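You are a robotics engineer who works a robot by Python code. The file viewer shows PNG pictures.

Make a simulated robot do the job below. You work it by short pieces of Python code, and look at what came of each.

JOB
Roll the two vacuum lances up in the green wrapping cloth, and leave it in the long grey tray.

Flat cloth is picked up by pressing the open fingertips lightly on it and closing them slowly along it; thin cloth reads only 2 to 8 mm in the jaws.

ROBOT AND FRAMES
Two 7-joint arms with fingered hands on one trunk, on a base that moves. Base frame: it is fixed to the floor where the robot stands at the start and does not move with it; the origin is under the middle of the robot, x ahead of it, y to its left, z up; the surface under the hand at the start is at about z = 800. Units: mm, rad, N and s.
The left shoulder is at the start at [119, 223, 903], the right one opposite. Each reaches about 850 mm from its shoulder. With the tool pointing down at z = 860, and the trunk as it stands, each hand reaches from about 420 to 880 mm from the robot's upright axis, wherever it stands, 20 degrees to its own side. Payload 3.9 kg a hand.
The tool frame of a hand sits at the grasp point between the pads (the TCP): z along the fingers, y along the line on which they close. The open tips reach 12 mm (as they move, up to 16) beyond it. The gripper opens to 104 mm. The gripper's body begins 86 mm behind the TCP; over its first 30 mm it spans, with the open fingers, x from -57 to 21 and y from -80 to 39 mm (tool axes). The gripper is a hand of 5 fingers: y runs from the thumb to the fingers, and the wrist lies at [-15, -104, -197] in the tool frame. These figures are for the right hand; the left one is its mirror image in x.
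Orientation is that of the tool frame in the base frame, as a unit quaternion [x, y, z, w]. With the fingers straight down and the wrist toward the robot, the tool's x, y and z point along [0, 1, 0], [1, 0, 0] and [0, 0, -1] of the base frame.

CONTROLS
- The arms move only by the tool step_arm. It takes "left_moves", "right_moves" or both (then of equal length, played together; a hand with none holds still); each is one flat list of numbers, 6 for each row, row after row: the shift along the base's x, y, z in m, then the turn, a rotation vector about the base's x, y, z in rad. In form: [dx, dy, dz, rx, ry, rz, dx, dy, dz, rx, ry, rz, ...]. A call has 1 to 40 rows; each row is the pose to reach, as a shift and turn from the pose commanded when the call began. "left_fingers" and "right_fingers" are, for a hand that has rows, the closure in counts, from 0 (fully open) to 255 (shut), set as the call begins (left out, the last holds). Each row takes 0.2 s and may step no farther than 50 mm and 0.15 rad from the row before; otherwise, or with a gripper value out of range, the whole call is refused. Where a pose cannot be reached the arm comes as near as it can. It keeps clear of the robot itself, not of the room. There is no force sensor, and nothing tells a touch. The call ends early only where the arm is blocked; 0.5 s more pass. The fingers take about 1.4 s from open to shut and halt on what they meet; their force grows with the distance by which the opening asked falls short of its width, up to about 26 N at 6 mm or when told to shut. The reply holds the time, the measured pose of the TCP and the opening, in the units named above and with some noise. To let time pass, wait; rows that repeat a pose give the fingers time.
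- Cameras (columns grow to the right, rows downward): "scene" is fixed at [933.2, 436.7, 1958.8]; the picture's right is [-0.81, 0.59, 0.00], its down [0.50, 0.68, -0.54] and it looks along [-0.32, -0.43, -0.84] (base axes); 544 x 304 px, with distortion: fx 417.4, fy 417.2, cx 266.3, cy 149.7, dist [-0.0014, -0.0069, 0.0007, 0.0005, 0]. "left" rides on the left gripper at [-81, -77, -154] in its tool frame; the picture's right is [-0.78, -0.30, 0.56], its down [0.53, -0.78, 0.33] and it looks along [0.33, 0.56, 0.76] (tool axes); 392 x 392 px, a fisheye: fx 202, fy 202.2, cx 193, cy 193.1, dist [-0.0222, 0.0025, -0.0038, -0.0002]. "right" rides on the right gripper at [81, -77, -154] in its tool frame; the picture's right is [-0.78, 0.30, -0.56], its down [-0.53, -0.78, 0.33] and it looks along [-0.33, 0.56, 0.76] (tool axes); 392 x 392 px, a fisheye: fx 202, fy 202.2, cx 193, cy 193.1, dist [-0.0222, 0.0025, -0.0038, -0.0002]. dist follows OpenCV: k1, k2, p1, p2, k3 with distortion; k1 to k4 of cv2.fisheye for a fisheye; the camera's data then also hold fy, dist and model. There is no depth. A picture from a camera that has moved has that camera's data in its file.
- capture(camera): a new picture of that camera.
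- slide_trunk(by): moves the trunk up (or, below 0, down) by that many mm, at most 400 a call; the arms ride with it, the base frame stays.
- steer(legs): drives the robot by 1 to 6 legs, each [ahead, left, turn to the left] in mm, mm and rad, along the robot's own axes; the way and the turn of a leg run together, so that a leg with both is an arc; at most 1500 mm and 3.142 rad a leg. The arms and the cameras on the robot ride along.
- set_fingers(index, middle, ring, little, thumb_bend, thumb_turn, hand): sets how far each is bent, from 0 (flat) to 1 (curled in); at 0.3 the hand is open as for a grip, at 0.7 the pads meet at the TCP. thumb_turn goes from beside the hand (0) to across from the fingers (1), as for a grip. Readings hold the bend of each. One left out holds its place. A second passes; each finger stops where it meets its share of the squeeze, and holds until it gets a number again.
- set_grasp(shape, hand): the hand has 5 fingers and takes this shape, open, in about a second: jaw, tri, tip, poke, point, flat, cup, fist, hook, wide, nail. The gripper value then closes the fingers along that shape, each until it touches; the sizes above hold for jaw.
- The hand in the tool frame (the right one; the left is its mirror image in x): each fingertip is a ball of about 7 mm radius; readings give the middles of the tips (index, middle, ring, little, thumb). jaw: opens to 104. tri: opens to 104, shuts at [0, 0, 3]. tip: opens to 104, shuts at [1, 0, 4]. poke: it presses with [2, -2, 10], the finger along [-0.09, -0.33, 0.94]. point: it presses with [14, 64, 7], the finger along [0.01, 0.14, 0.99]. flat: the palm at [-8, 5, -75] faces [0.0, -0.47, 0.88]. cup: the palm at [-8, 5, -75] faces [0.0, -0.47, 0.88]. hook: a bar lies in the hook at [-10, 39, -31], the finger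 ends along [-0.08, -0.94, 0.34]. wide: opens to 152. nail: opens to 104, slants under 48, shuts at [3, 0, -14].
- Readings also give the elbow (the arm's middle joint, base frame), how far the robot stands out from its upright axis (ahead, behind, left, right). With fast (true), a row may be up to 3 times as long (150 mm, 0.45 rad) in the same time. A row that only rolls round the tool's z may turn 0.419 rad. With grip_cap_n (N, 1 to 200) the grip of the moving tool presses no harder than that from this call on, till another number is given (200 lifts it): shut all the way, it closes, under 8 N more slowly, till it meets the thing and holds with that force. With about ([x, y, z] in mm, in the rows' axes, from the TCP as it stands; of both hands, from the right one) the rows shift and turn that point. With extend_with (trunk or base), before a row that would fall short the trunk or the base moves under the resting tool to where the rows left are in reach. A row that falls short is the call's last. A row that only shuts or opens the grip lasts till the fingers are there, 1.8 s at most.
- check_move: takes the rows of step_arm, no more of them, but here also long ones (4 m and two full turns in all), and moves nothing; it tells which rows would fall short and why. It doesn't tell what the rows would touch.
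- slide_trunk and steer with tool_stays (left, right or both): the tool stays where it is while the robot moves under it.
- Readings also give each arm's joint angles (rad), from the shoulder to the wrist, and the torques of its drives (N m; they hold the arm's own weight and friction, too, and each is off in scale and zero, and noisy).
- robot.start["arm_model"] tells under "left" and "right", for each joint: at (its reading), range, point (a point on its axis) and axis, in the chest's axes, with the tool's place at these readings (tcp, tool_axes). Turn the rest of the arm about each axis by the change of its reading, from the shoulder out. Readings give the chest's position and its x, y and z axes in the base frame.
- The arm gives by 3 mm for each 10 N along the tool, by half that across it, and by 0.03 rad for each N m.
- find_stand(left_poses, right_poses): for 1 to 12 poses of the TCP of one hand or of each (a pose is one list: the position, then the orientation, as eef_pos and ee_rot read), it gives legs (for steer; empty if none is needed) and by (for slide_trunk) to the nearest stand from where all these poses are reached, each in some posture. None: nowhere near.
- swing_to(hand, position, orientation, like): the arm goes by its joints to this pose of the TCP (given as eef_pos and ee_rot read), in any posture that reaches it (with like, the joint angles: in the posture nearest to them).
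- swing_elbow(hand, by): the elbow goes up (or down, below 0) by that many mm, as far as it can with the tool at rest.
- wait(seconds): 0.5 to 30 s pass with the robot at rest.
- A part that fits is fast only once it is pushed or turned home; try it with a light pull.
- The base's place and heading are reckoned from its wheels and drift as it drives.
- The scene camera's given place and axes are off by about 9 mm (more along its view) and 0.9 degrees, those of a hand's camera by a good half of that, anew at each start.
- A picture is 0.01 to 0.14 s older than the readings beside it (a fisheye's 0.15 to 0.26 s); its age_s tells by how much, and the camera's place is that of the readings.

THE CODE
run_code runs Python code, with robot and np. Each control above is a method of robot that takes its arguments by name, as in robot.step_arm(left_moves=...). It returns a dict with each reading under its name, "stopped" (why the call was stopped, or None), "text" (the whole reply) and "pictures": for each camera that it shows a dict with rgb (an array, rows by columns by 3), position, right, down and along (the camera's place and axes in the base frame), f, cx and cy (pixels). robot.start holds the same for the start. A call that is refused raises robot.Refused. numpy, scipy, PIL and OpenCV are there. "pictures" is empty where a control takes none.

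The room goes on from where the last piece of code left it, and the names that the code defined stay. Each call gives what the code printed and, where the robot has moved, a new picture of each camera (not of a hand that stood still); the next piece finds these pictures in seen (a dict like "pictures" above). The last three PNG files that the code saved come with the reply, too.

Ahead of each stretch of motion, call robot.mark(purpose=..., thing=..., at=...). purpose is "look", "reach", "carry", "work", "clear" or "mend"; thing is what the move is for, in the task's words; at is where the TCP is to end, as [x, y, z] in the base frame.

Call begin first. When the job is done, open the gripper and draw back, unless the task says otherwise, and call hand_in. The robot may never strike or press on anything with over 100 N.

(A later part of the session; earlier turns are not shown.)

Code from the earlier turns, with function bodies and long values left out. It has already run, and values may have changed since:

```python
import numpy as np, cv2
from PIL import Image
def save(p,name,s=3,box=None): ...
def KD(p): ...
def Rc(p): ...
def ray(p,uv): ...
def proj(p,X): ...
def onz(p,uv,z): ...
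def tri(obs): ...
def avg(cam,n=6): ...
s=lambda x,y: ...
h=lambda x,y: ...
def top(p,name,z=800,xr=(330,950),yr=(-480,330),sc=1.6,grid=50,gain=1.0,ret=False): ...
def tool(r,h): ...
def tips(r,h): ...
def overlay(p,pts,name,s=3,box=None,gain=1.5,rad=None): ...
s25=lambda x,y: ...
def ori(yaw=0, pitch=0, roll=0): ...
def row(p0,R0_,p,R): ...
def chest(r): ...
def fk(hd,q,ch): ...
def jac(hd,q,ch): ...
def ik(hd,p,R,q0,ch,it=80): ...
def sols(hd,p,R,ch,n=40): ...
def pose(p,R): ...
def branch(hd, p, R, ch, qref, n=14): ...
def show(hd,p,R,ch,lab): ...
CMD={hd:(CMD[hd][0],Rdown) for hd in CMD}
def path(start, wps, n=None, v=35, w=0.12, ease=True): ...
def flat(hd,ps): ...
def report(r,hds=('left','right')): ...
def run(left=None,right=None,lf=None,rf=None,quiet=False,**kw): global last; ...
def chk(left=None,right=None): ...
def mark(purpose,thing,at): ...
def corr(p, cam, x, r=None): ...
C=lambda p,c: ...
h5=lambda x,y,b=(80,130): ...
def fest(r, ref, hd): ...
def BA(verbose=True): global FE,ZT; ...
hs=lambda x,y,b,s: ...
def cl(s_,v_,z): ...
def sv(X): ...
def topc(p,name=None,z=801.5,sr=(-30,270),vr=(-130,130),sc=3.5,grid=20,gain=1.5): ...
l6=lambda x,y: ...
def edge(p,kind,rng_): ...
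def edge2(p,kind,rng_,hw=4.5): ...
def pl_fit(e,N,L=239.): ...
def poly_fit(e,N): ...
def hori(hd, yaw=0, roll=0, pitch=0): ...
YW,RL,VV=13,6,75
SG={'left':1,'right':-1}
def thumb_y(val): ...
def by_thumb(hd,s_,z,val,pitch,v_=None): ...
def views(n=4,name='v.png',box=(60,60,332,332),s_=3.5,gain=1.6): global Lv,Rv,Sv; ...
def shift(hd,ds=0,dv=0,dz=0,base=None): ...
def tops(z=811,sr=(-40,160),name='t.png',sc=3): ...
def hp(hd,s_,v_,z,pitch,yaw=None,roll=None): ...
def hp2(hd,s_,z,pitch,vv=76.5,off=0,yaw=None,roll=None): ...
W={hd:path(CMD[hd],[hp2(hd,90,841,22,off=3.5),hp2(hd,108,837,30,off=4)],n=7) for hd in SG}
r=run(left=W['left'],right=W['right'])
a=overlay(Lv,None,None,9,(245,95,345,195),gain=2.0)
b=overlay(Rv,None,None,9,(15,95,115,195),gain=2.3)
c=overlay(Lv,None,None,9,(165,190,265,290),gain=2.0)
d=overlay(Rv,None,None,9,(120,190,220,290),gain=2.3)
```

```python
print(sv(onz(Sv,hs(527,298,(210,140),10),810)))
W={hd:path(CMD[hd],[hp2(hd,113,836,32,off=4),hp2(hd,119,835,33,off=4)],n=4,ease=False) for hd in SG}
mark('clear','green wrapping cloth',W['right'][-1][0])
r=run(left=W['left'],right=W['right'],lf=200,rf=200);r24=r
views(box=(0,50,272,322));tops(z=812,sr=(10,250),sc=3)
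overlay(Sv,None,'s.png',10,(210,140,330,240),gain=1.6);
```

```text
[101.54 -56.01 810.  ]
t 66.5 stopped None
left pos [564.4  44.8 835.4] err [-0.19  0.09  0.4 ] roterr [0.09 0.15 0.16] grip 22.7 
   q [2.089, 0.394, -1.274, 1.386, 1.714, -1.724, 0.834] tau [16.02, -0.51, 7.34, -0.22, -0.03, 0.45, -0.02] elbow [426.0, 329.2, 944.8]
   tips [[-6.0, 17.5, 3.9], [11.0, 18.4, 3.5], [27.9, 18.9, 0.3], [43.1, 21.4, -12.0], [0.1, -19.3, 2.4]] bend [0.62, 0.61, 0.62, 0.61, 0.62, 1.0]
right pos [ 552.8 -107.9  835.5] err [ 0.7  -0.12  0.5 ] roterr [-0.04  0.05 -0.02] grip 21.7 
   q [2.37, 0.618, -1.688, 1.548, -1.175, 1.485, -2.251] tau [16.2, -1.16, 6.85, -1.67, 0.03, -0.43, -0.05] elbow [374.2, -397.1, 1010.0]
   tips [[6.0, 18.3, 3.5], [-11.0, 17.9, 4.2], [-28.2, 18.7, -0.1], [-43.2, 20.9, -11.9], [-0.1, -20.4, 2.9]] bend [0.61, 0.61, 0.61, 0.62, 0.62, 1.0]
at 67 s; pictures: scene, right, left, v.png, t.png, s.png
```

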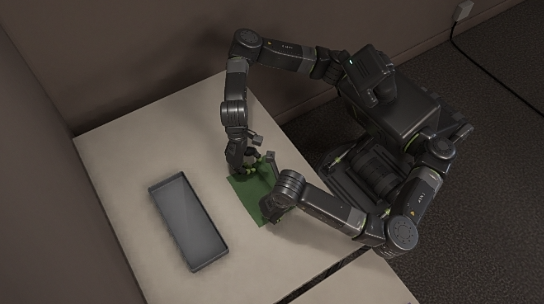

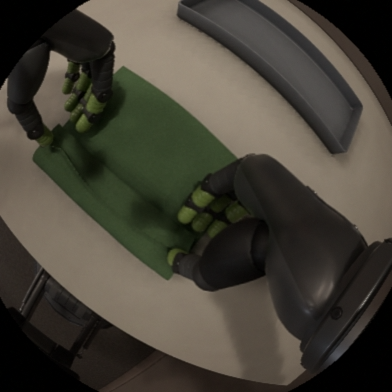

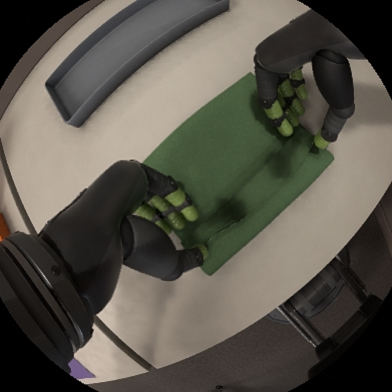

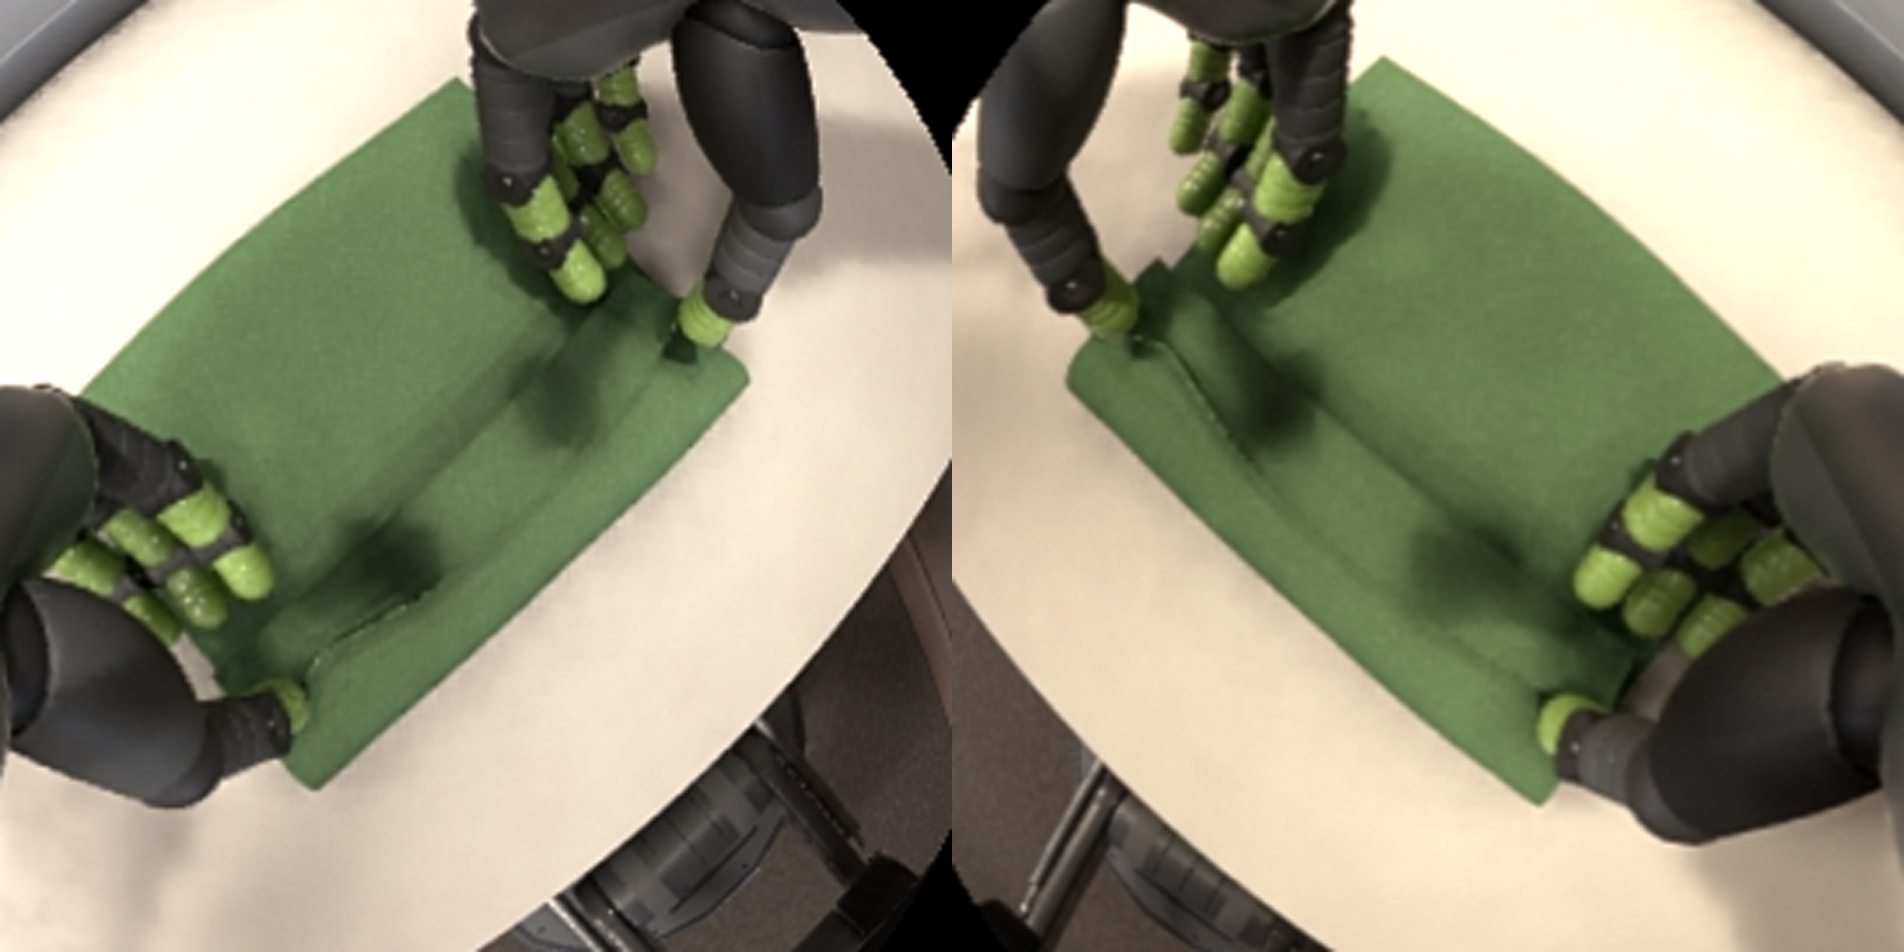

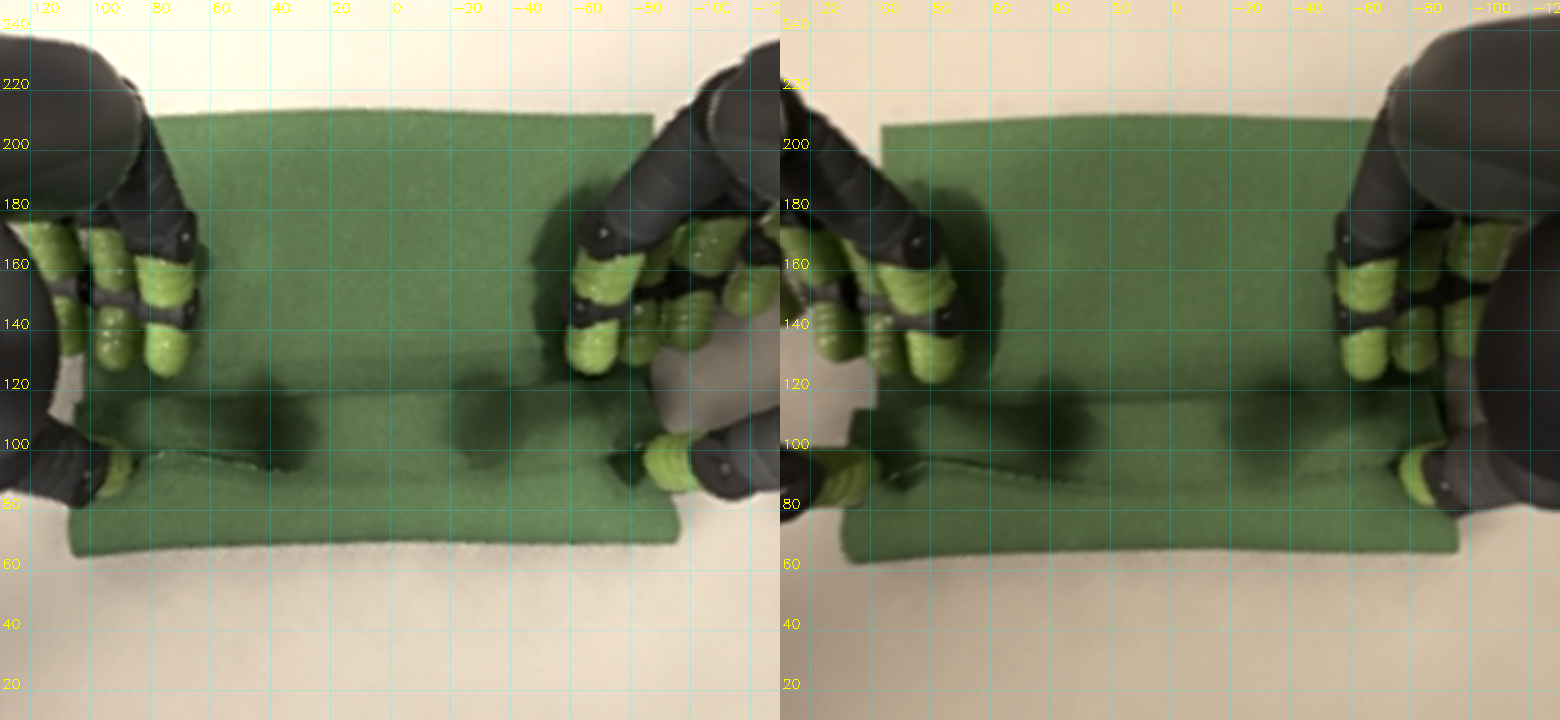

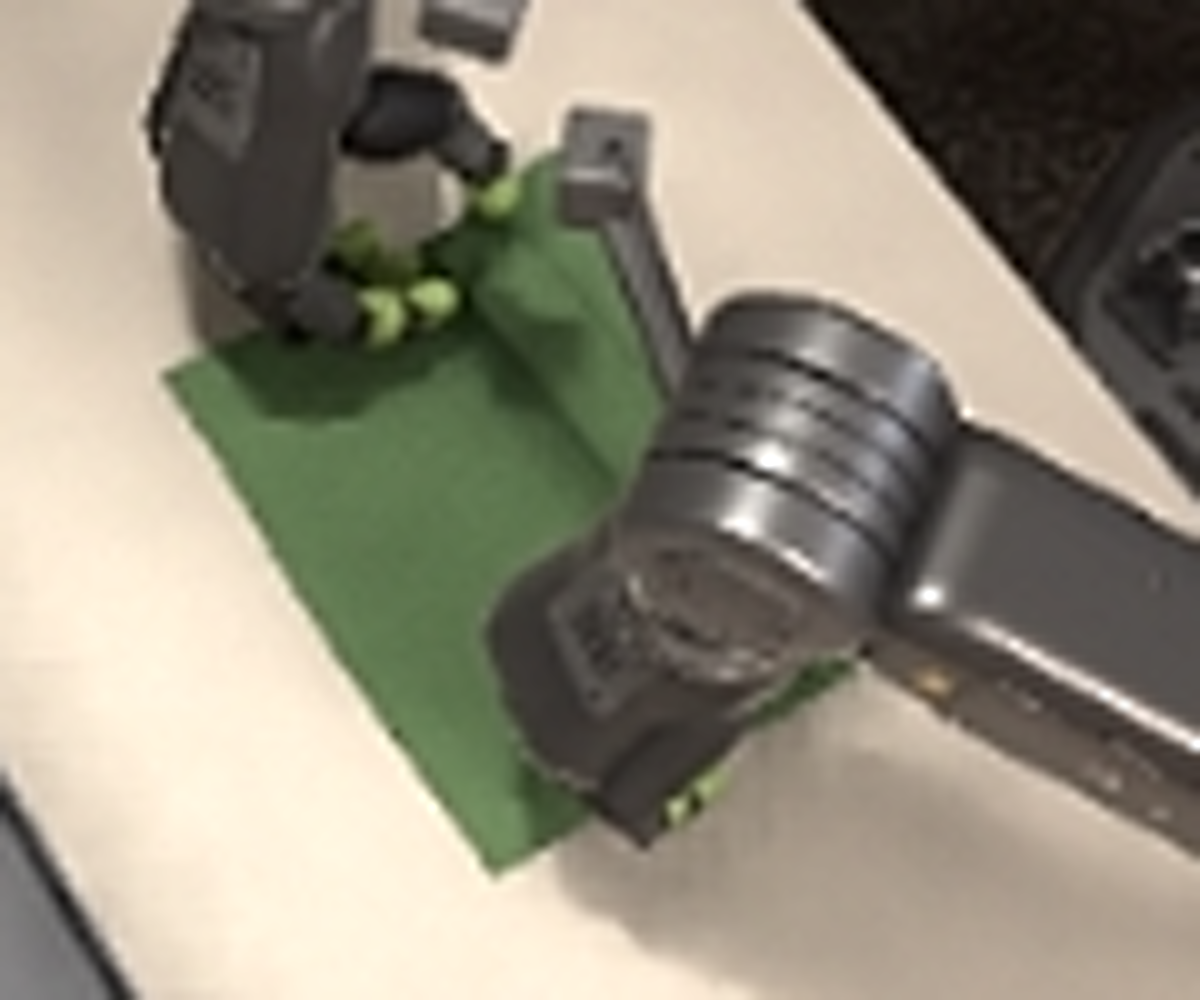

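```python
W={hd:path(CMD[hd],[hp2(hd,135,846,24,off=3),hp2(hd,165,844,8,vv=75,off=2),hp2(hd,183,824,-2.5,vv=74,off=1.5)],n=11) for hd in SG}
t=chk(left=W['left']+[hp2('left',183,810,-2.5,vv=74,off=1.5)],right=W['right']+[hp2('right',183,810,-2.5,vv=74,off=1.5)])
if 'short' not in t:
    mark('reach','green wrapping cloth',W['right'][-1][0])
    r=run(left=W['left'],right=W['right'],lf=186,rf=186);r25=r
    print(sv(tips(r,'right')),sv(tips(r,'left')))
    views(box=(0,70,272,342));tops(z=801.5,sr=(30,250),sc=3)
    overlay(Sv,None,'s.png',10,(210,140,330,240),gain=1.6);
```

```text
every row is in reach
left fingertips at the last pose, as now bent (base frame): [[643.0, 24.0, 808.0], [648.0, 40.0, 806.0], [654.0, 56.0, 809.0], [661.0, 71.0, 819.0], [610.0, 41.0, 807.0]]
right fingertips at the last pose, as now bent (base frame): [[634.0, -104.0, 808.0], [636.0, -121.0, 806.0], [640.0, -138.0, 809.0], [643.0, -154.0, 819.0], [597.0, -116.0, 807.0]]
t 69.8 stopped None
left pos [627.7  35.3 825.1] err [-0.27  0.8   1.1 ] roterr [ 0.28  0.23 -0.11] grip 27.6 
   q [2.066, 0.52, -1.335, 1.723, 1.21, -1.344, 0.939] tau [15.4, -0.29, 8.25, -1.12, -0.54, 0.64, -0.09] elbow [410.2, 368.4, 939.1]
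   tips [[-5.7, 21.6, 4.7], [11.5, 20.9, 4.1], [28.3, 22.2, 0.3], [43.0, 23.9, -11.8], [0.4, -22.2, 2.4]] bend [0.59, 0.59, 0.59, 0.59, 0.6, 1.0]
right pos [ 616.6 -112.2  823.6] err [ 0.71  0.81 -0.4 ] roterr [-0.01 -0.    0.17] grip 26.4 
   q [2.438, 0.717, -1.803, 1.866, -1.775, 1.11, -2.016] tau [14.41, -2.31, 7.13, -2.15, -0.55, -0.54, -0.07] elbow [350.6, -422.4, 1016.2]
   tips [[6.1, 20.8, 3.9], [-10.9, 21.8, 3.9], [-28.3, 21.6, 0.5], [-42.3, 22.4, -12.3], [0.4, -21.9, 3.7]] bend [0.59, 0.59, 0.59, 0.6, 0.6, 1.0]
[[ 202.55  -60.6   821.18]
 [ 207.44  -76.83  819.62]
 [ 211.2   -94.07  821.35]
 [ 214.96 -108.75  832.79]
 [ 162.32  -75.86  819.03]] [[202.45  65.39 821.75]
 [205.7   82.28 820.75]
 [210.77  98.63 823.04]
 [215.61 113.67 833.81]
 [161.19  81.47 821.85]]
at 70 s; pictures: scene, right, left, v.png, t.png, s.png
```

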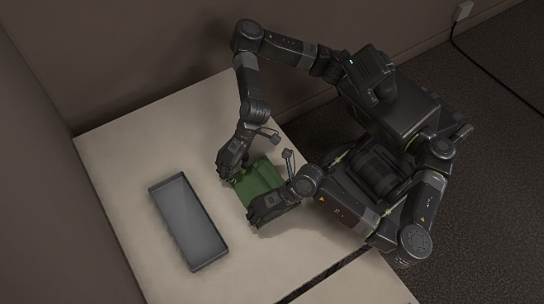

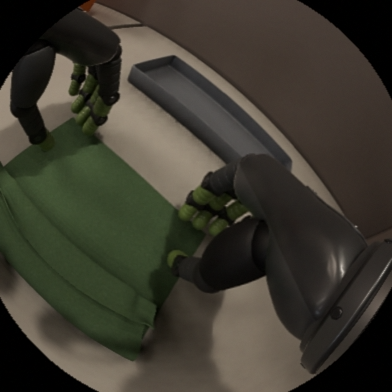

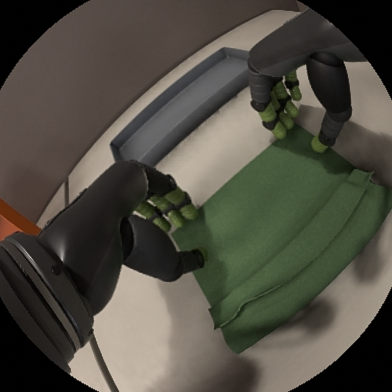

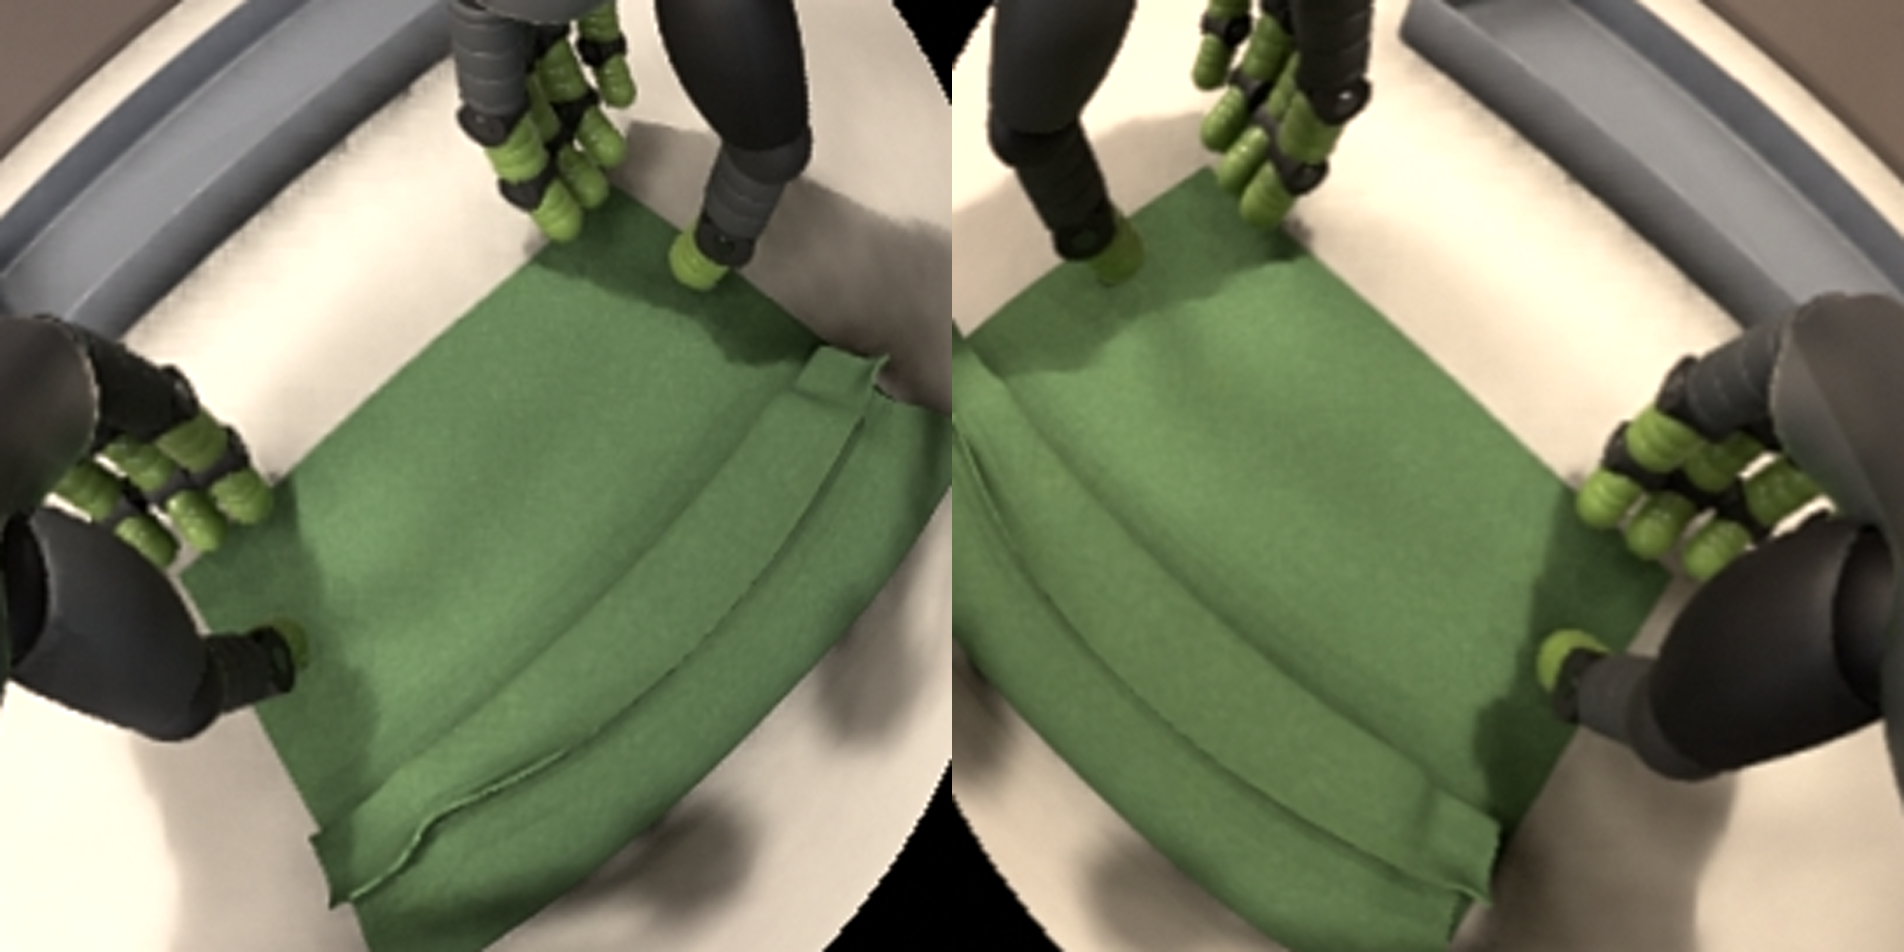

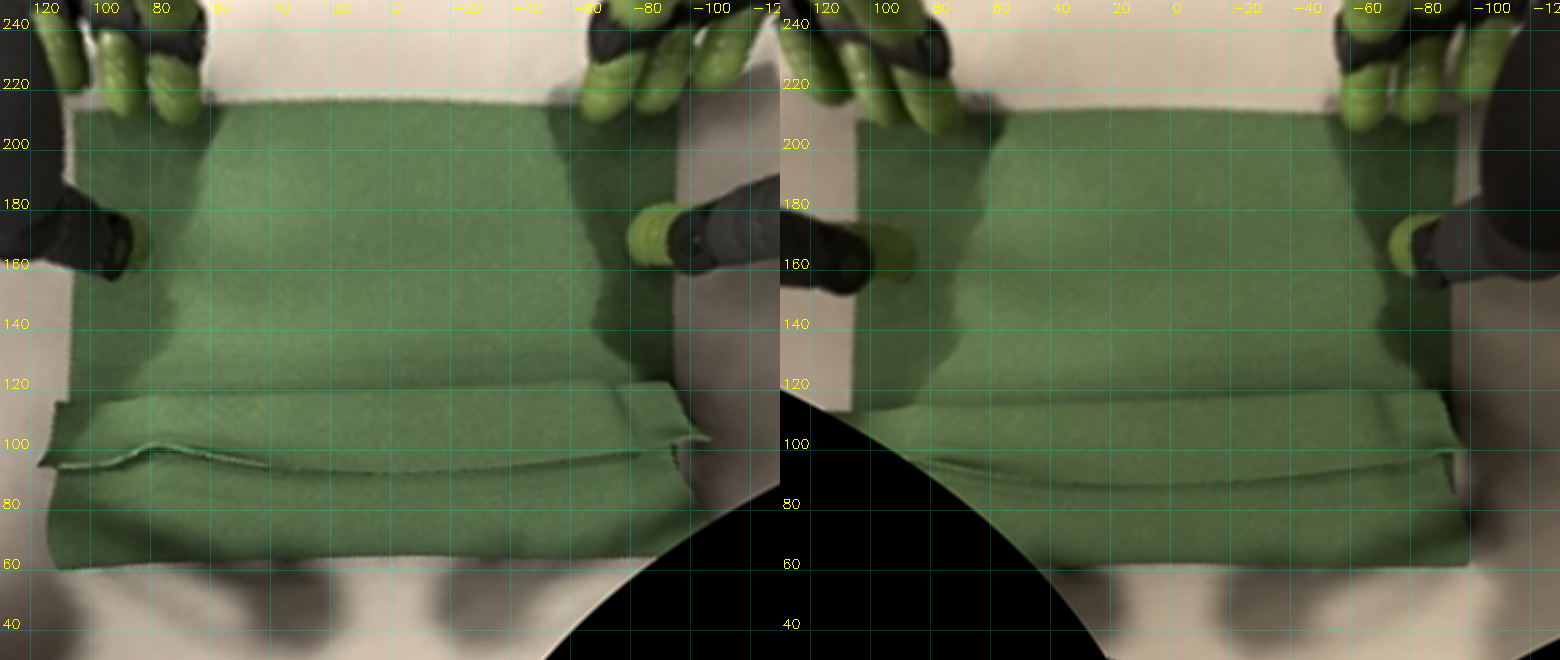

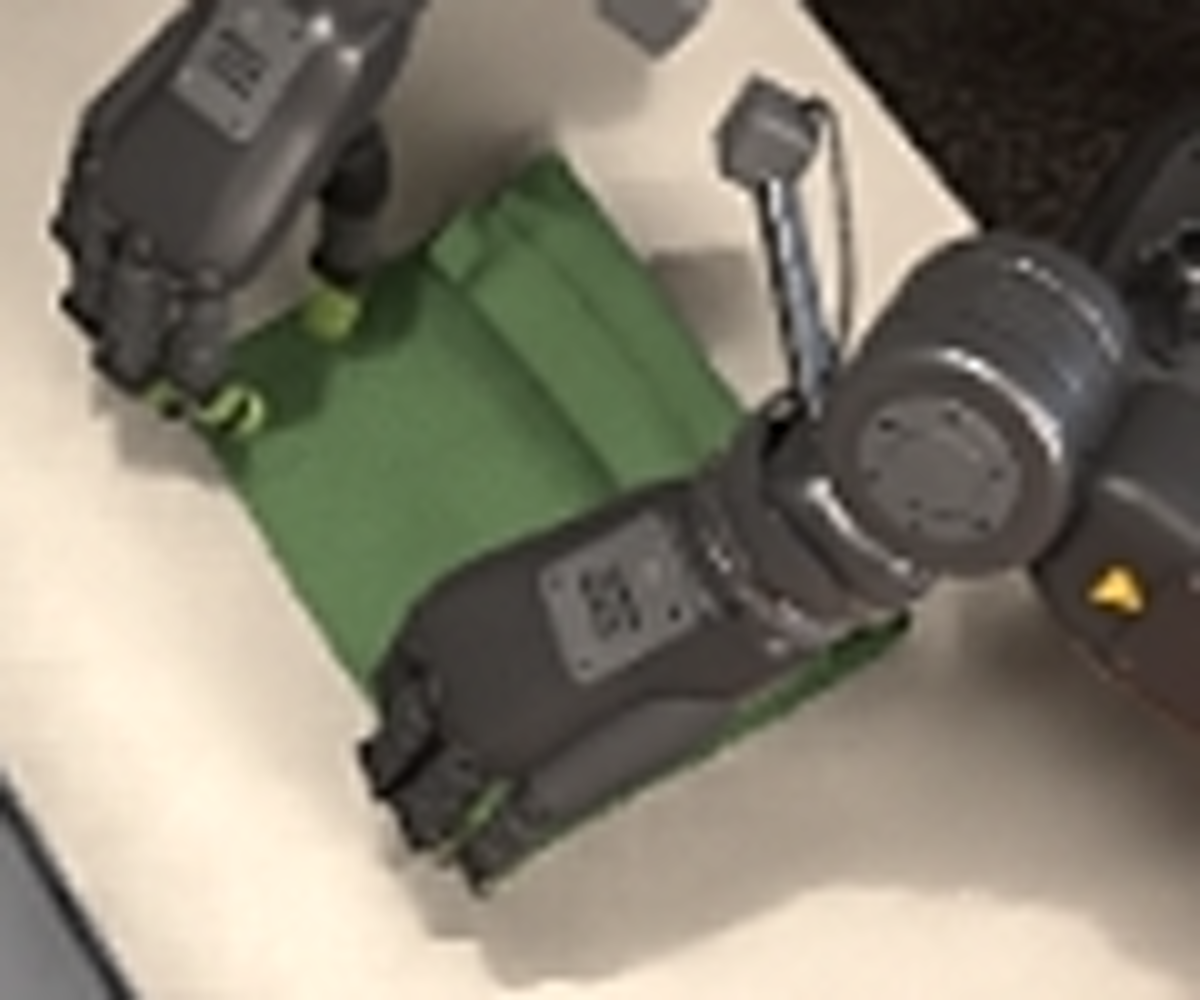

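```python
Z0={'left':810.0,'right':810.8}
W={hd:path(CMD[hd],[hp2(hd,184.5,815,-2.5,vv=74.5,off=4),hp2(hd,184.5,Z0[hd],-2.5,vv=74.5,off=4)],n=5) for hd in SG}
mark('reach','green wrapping cloth',W['right'][-1][0])
r=run(left=W['left'],right=W['right']);r26=r
print('F',fest(r,r25,'left'),fest(r,r25,'right'))
print(sv(tips(r,'right')),sv(tips(r,'left')))
views(n=2,box=(0,70,272,342))
```

```text
t 71.0 stopped None
left pos [628.5  38.5 813.1] err [-1.21  1.13  3.1 ] roterr [ 0.25  0.07 -0.03] grip 27.7 
   q [2.04, 0.531, -1.342, 1.733, 1.187, -1.326, 0.941] tau [13.02, -1.4, 6.28, -0.89, -0.26, 0.45, -0.13] elbow [409.9, 371.6, 928.8]
   tips [[-5.7, 21.6, 4.7], [11.5, 20.9, 4.1], [28.3, 22.2, 0.3], [43.0, 23.9, -11.8], [0.4, -22.2, 2.4]] bend [0.59, 0.59, 0.59, 0.59, 0.6, 1.0]
right pos [ 618.2 -112.   815.1] err [ 0.65 -0.86  4.3 ] roterr [ 0.07 -0.08  0.24] grip 26.4 
   q [2.414, 0.712, -1.812, 1.869, -1.805, 1.094, -1.998] tau [12.34, -2.43, 5.6, -1.62, -0.44, -0.52, 0.0] elbow [355.6, -424.8, 1010.6]
   tips [[6.1, 20.8, 3.9], [-10.9, 21.8, 3.9], [-28.3, 21.6, 0.5], [-42.3, 22.4, -12.3], [0.4, -21.9, 3.7]] bend [0.59, 0.59, 0.59, 0.6, 0.6, 1.0]
F 3.5017594917277424 2.0069615790403876
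[[ 204.11  -60.24  812.72]
 [ 209.03  -76.46  811.14]
 [ 212.81  -93.7   812.85]
 [ 216.57 -108.39  824.27]
 [ 163.91  -75.55  810.49]] [[203.01  68.67 809.81]
 [206.24  85.56 808.81]
 [211.28 101.92 811.12]
 [216.07 116.97 821.89]
 [161.73  84.69 809.79]]
at 71 s; pictures: scene, right, left, v.png
```

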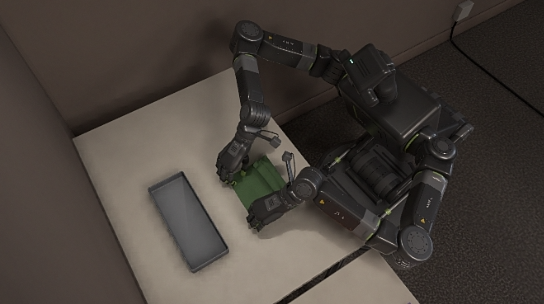

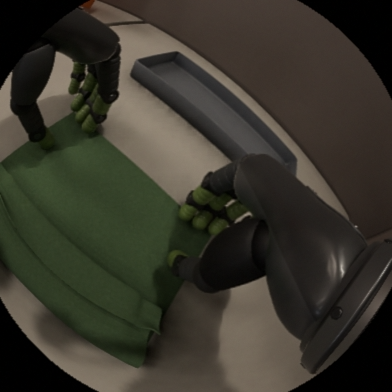

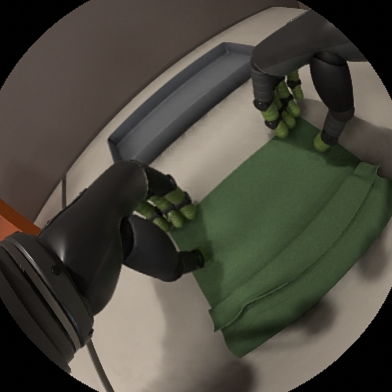

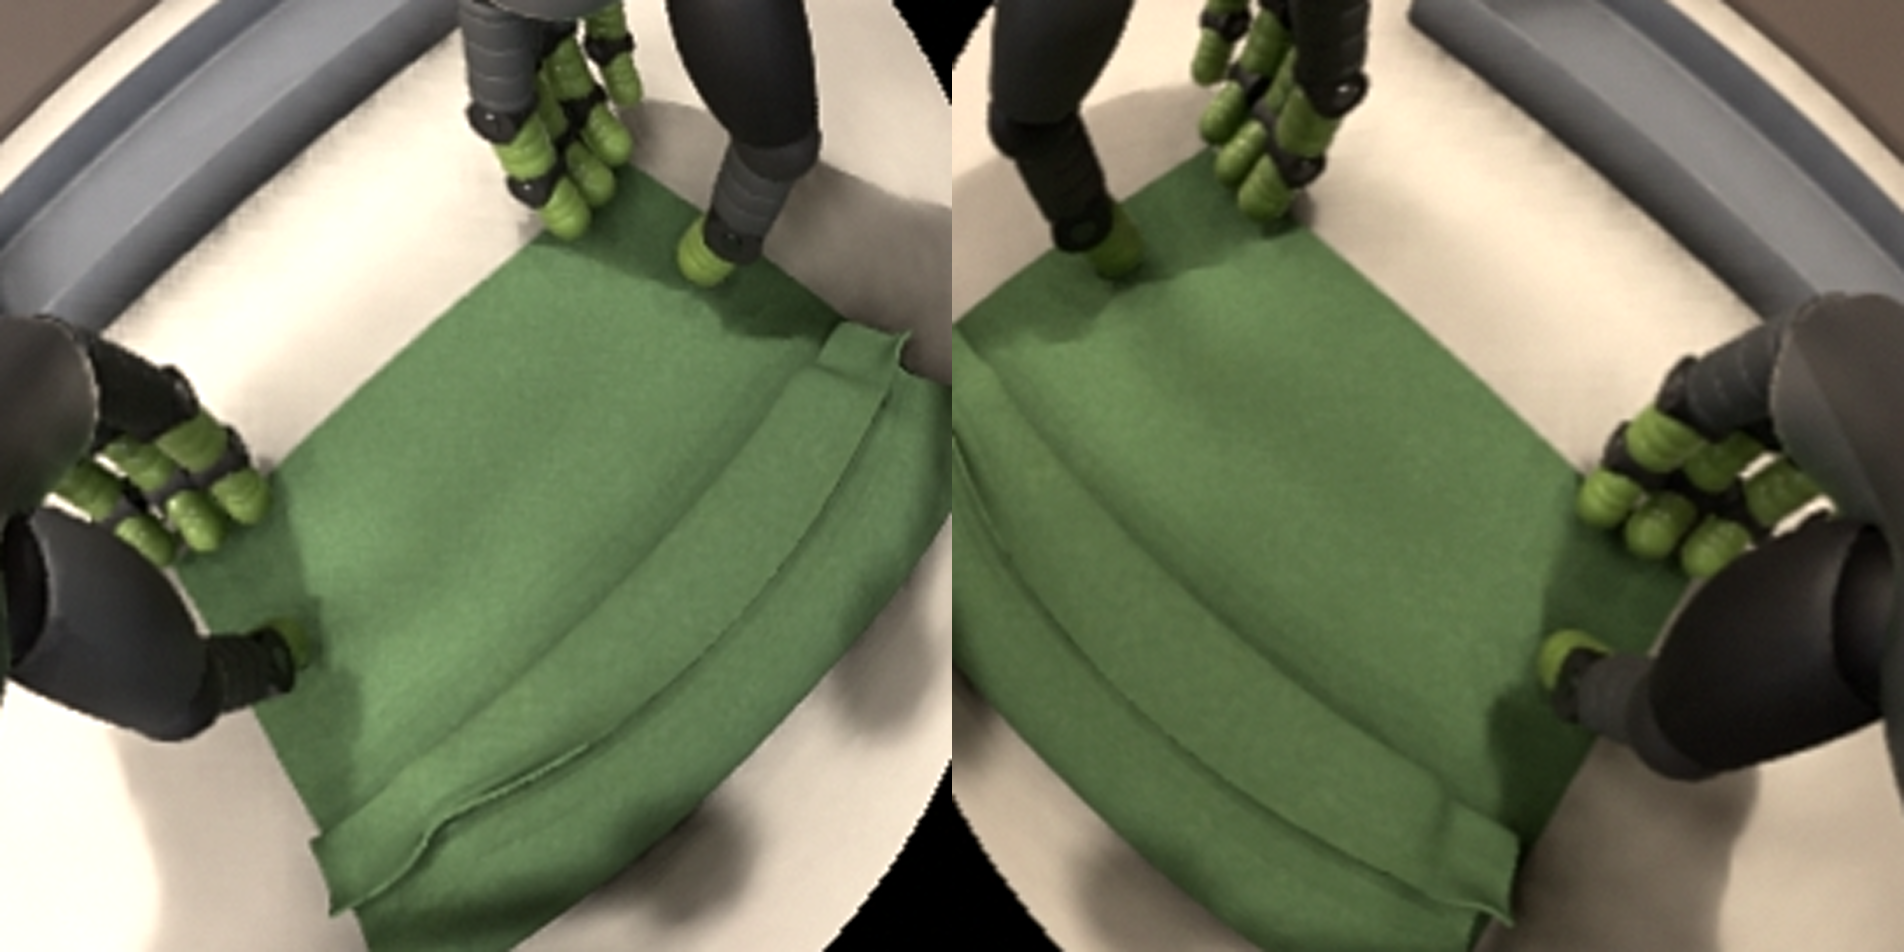

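```python
Z0={'left':809.5,'right':809.5}
mark('reach','green wrapping cloth',CMD['right'][0])
r=run(left=[hp2('left',184.5,Z0['left'],-2.5,vv=74.5,off=4)],right=[hp2('right',184.5,Z0['right'],-2.5,vv=74.5,off=4)],quiet=True)
print('F',fest(r,r25,'left'),fest(r,r25,'right'),r['left_eef_pos'],r['right_eef_pos'])
for val,pt in((208,-3.0),(230,-3.8)):
    W={hd:[hp2(hd,184.5,Z0[hd],pt,vv=75,off=4)]*2 for hd in SG}
    r=run(left=W['left'],right=W['right'],lf=val,rf=val,quiet=True)
    print('F',fest(r,r25,'left'),fest(r,r25,'right'),r['left_grip_width'],r['right_grip_width'],r['t'])
print(sv(tips(r,'right')),sv(tips(r,'left')))
views(n=2,box=(0,70,272,342))
```

```text
F 4.231777347638021 4.738308672719848 [628.5, 38.5, 813.0] [618.3, -112.3, 814.7]
F 0.01909049502999604 2.62657468638142 16.9 13.7 72.6
F 0.7959213588986397 3.821024004130406 8.2 9.2 73.6
[[ 192.15  -63.46  808.17]
 [ 196.31  -79.82  808.29]
 [ 197.71  -97.59  808.66]
 [ 200.85 -112.92  819.7 ]
 [ 178.13  -72.28  808.75]] [[189.98  73.01 810.55]
 [194.83  89.46 810.03]
 [197.62 106.2  810.7 ]
 [202.71 120.5  820.68]
 [184.91  79.55 813.47]]
at 74 s; pictures: scene, right, left, v.png
```

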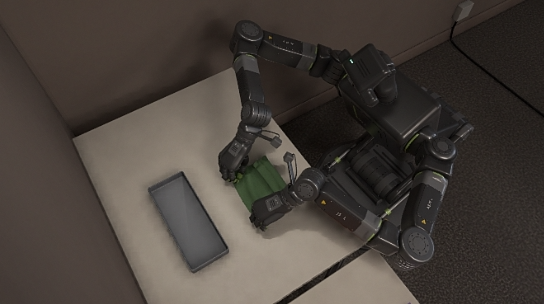

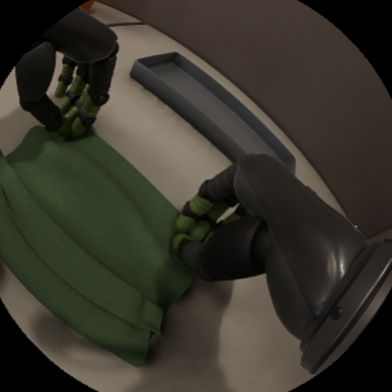

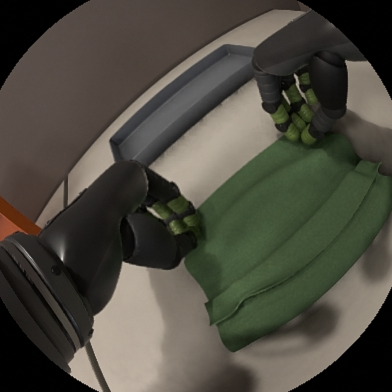

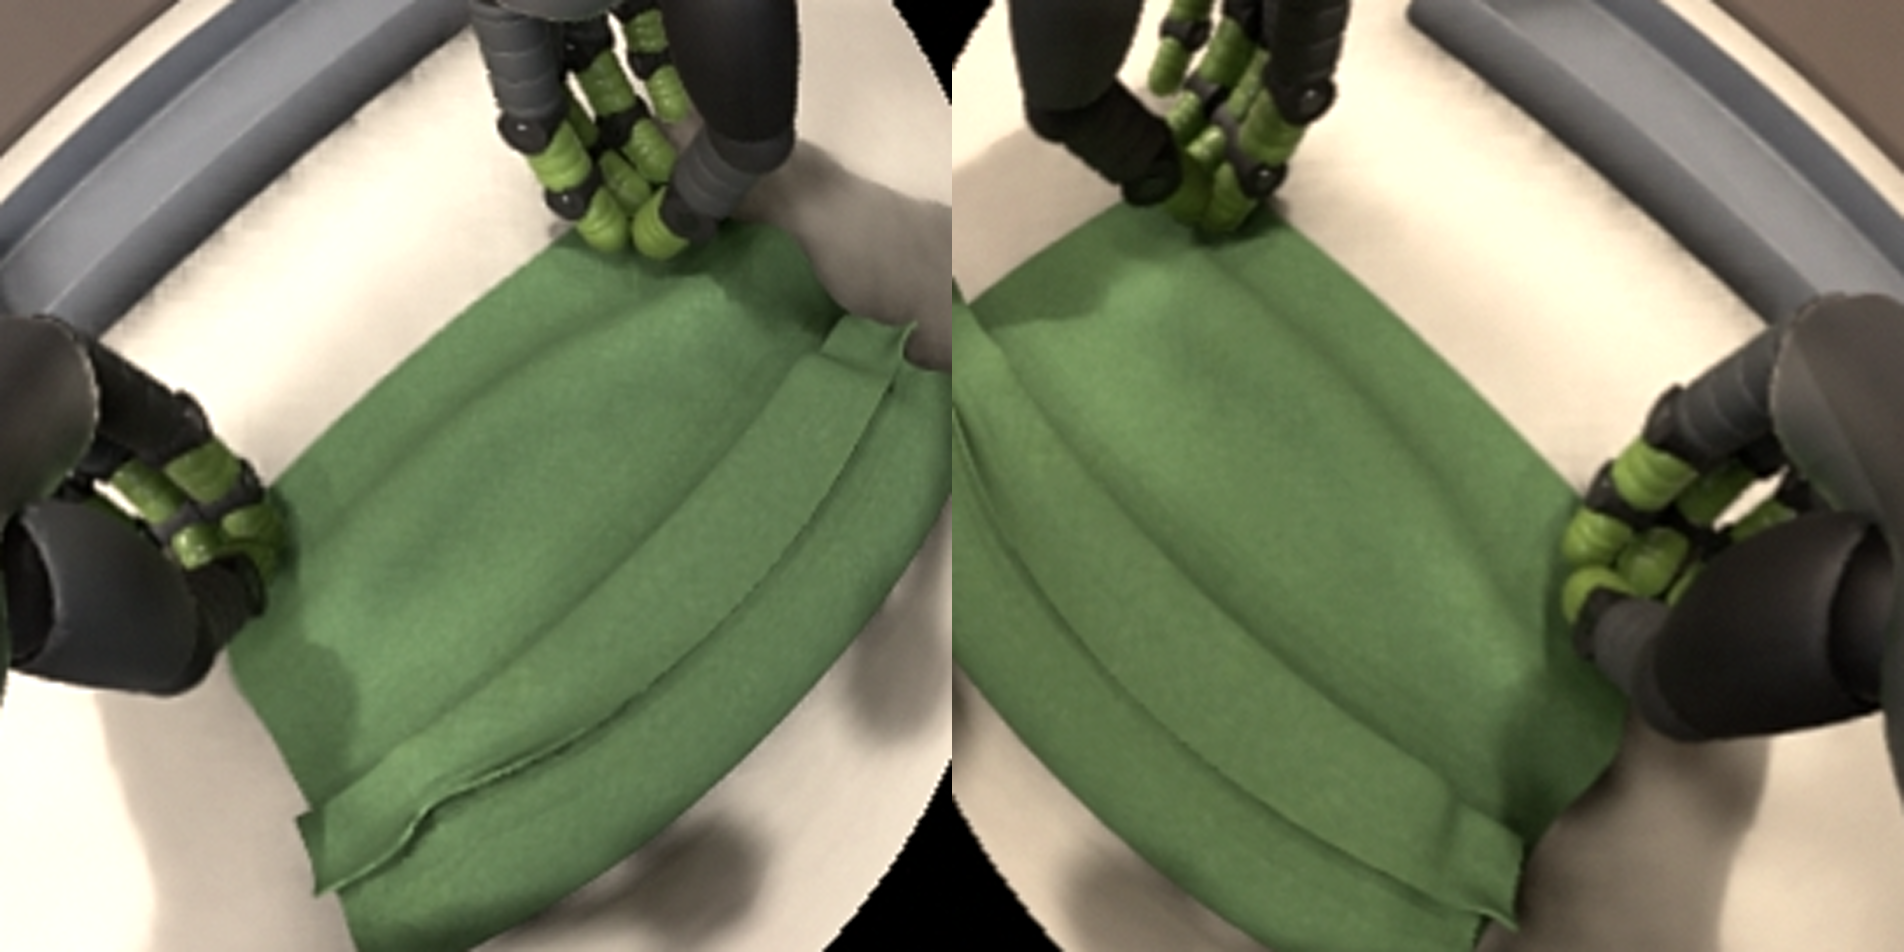

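```python
mark('mend','green wrapping cloth',CMD['right'][0])
W={hd:[hp2(hd,184,810.6,-1.5,vv=74.5,off=4),hp2(hd,183,811.2,0,vv=74,off=4),hp2(hd,182.5,811.2,0,vv=74,off=4)] for hd in SG}
r=run(left=W['left'],right=W['right'],lf=176,rf=176,quiet=True)
print('F',fest(r,r25,'left'),fest(r,r25,'right'),r['left_grip_width'],r['right_grip_width'],r['t'])
print(sv(tips(r,'right')),sv(tips(r,'left')))
views(n=2,box=(0,70,272,342));tops(z=801.5,sr=(30,250),sc=3)
```

```text
F 2.221442927128345 2.4809803019856673 35.4 36.1 75.1
[[ 203.79  -58.88  809.75]
 [ 209.62  -73.31  808.76]
 [ 211.36  -91.81  810.77]
 [ 217.08 -106.37  821.43]
 [ 156.19  -75.82  811.1 ]] [[202.96  66.38 810.9 ]
 [209.21  82.31 809.26]
 [211.25  99.63 810.68]
 [215.47 115.3  820.77]
 [158.32  83.26 810.56]]
at 75 s; pictures: scene, right, left, v.png, t.png
```

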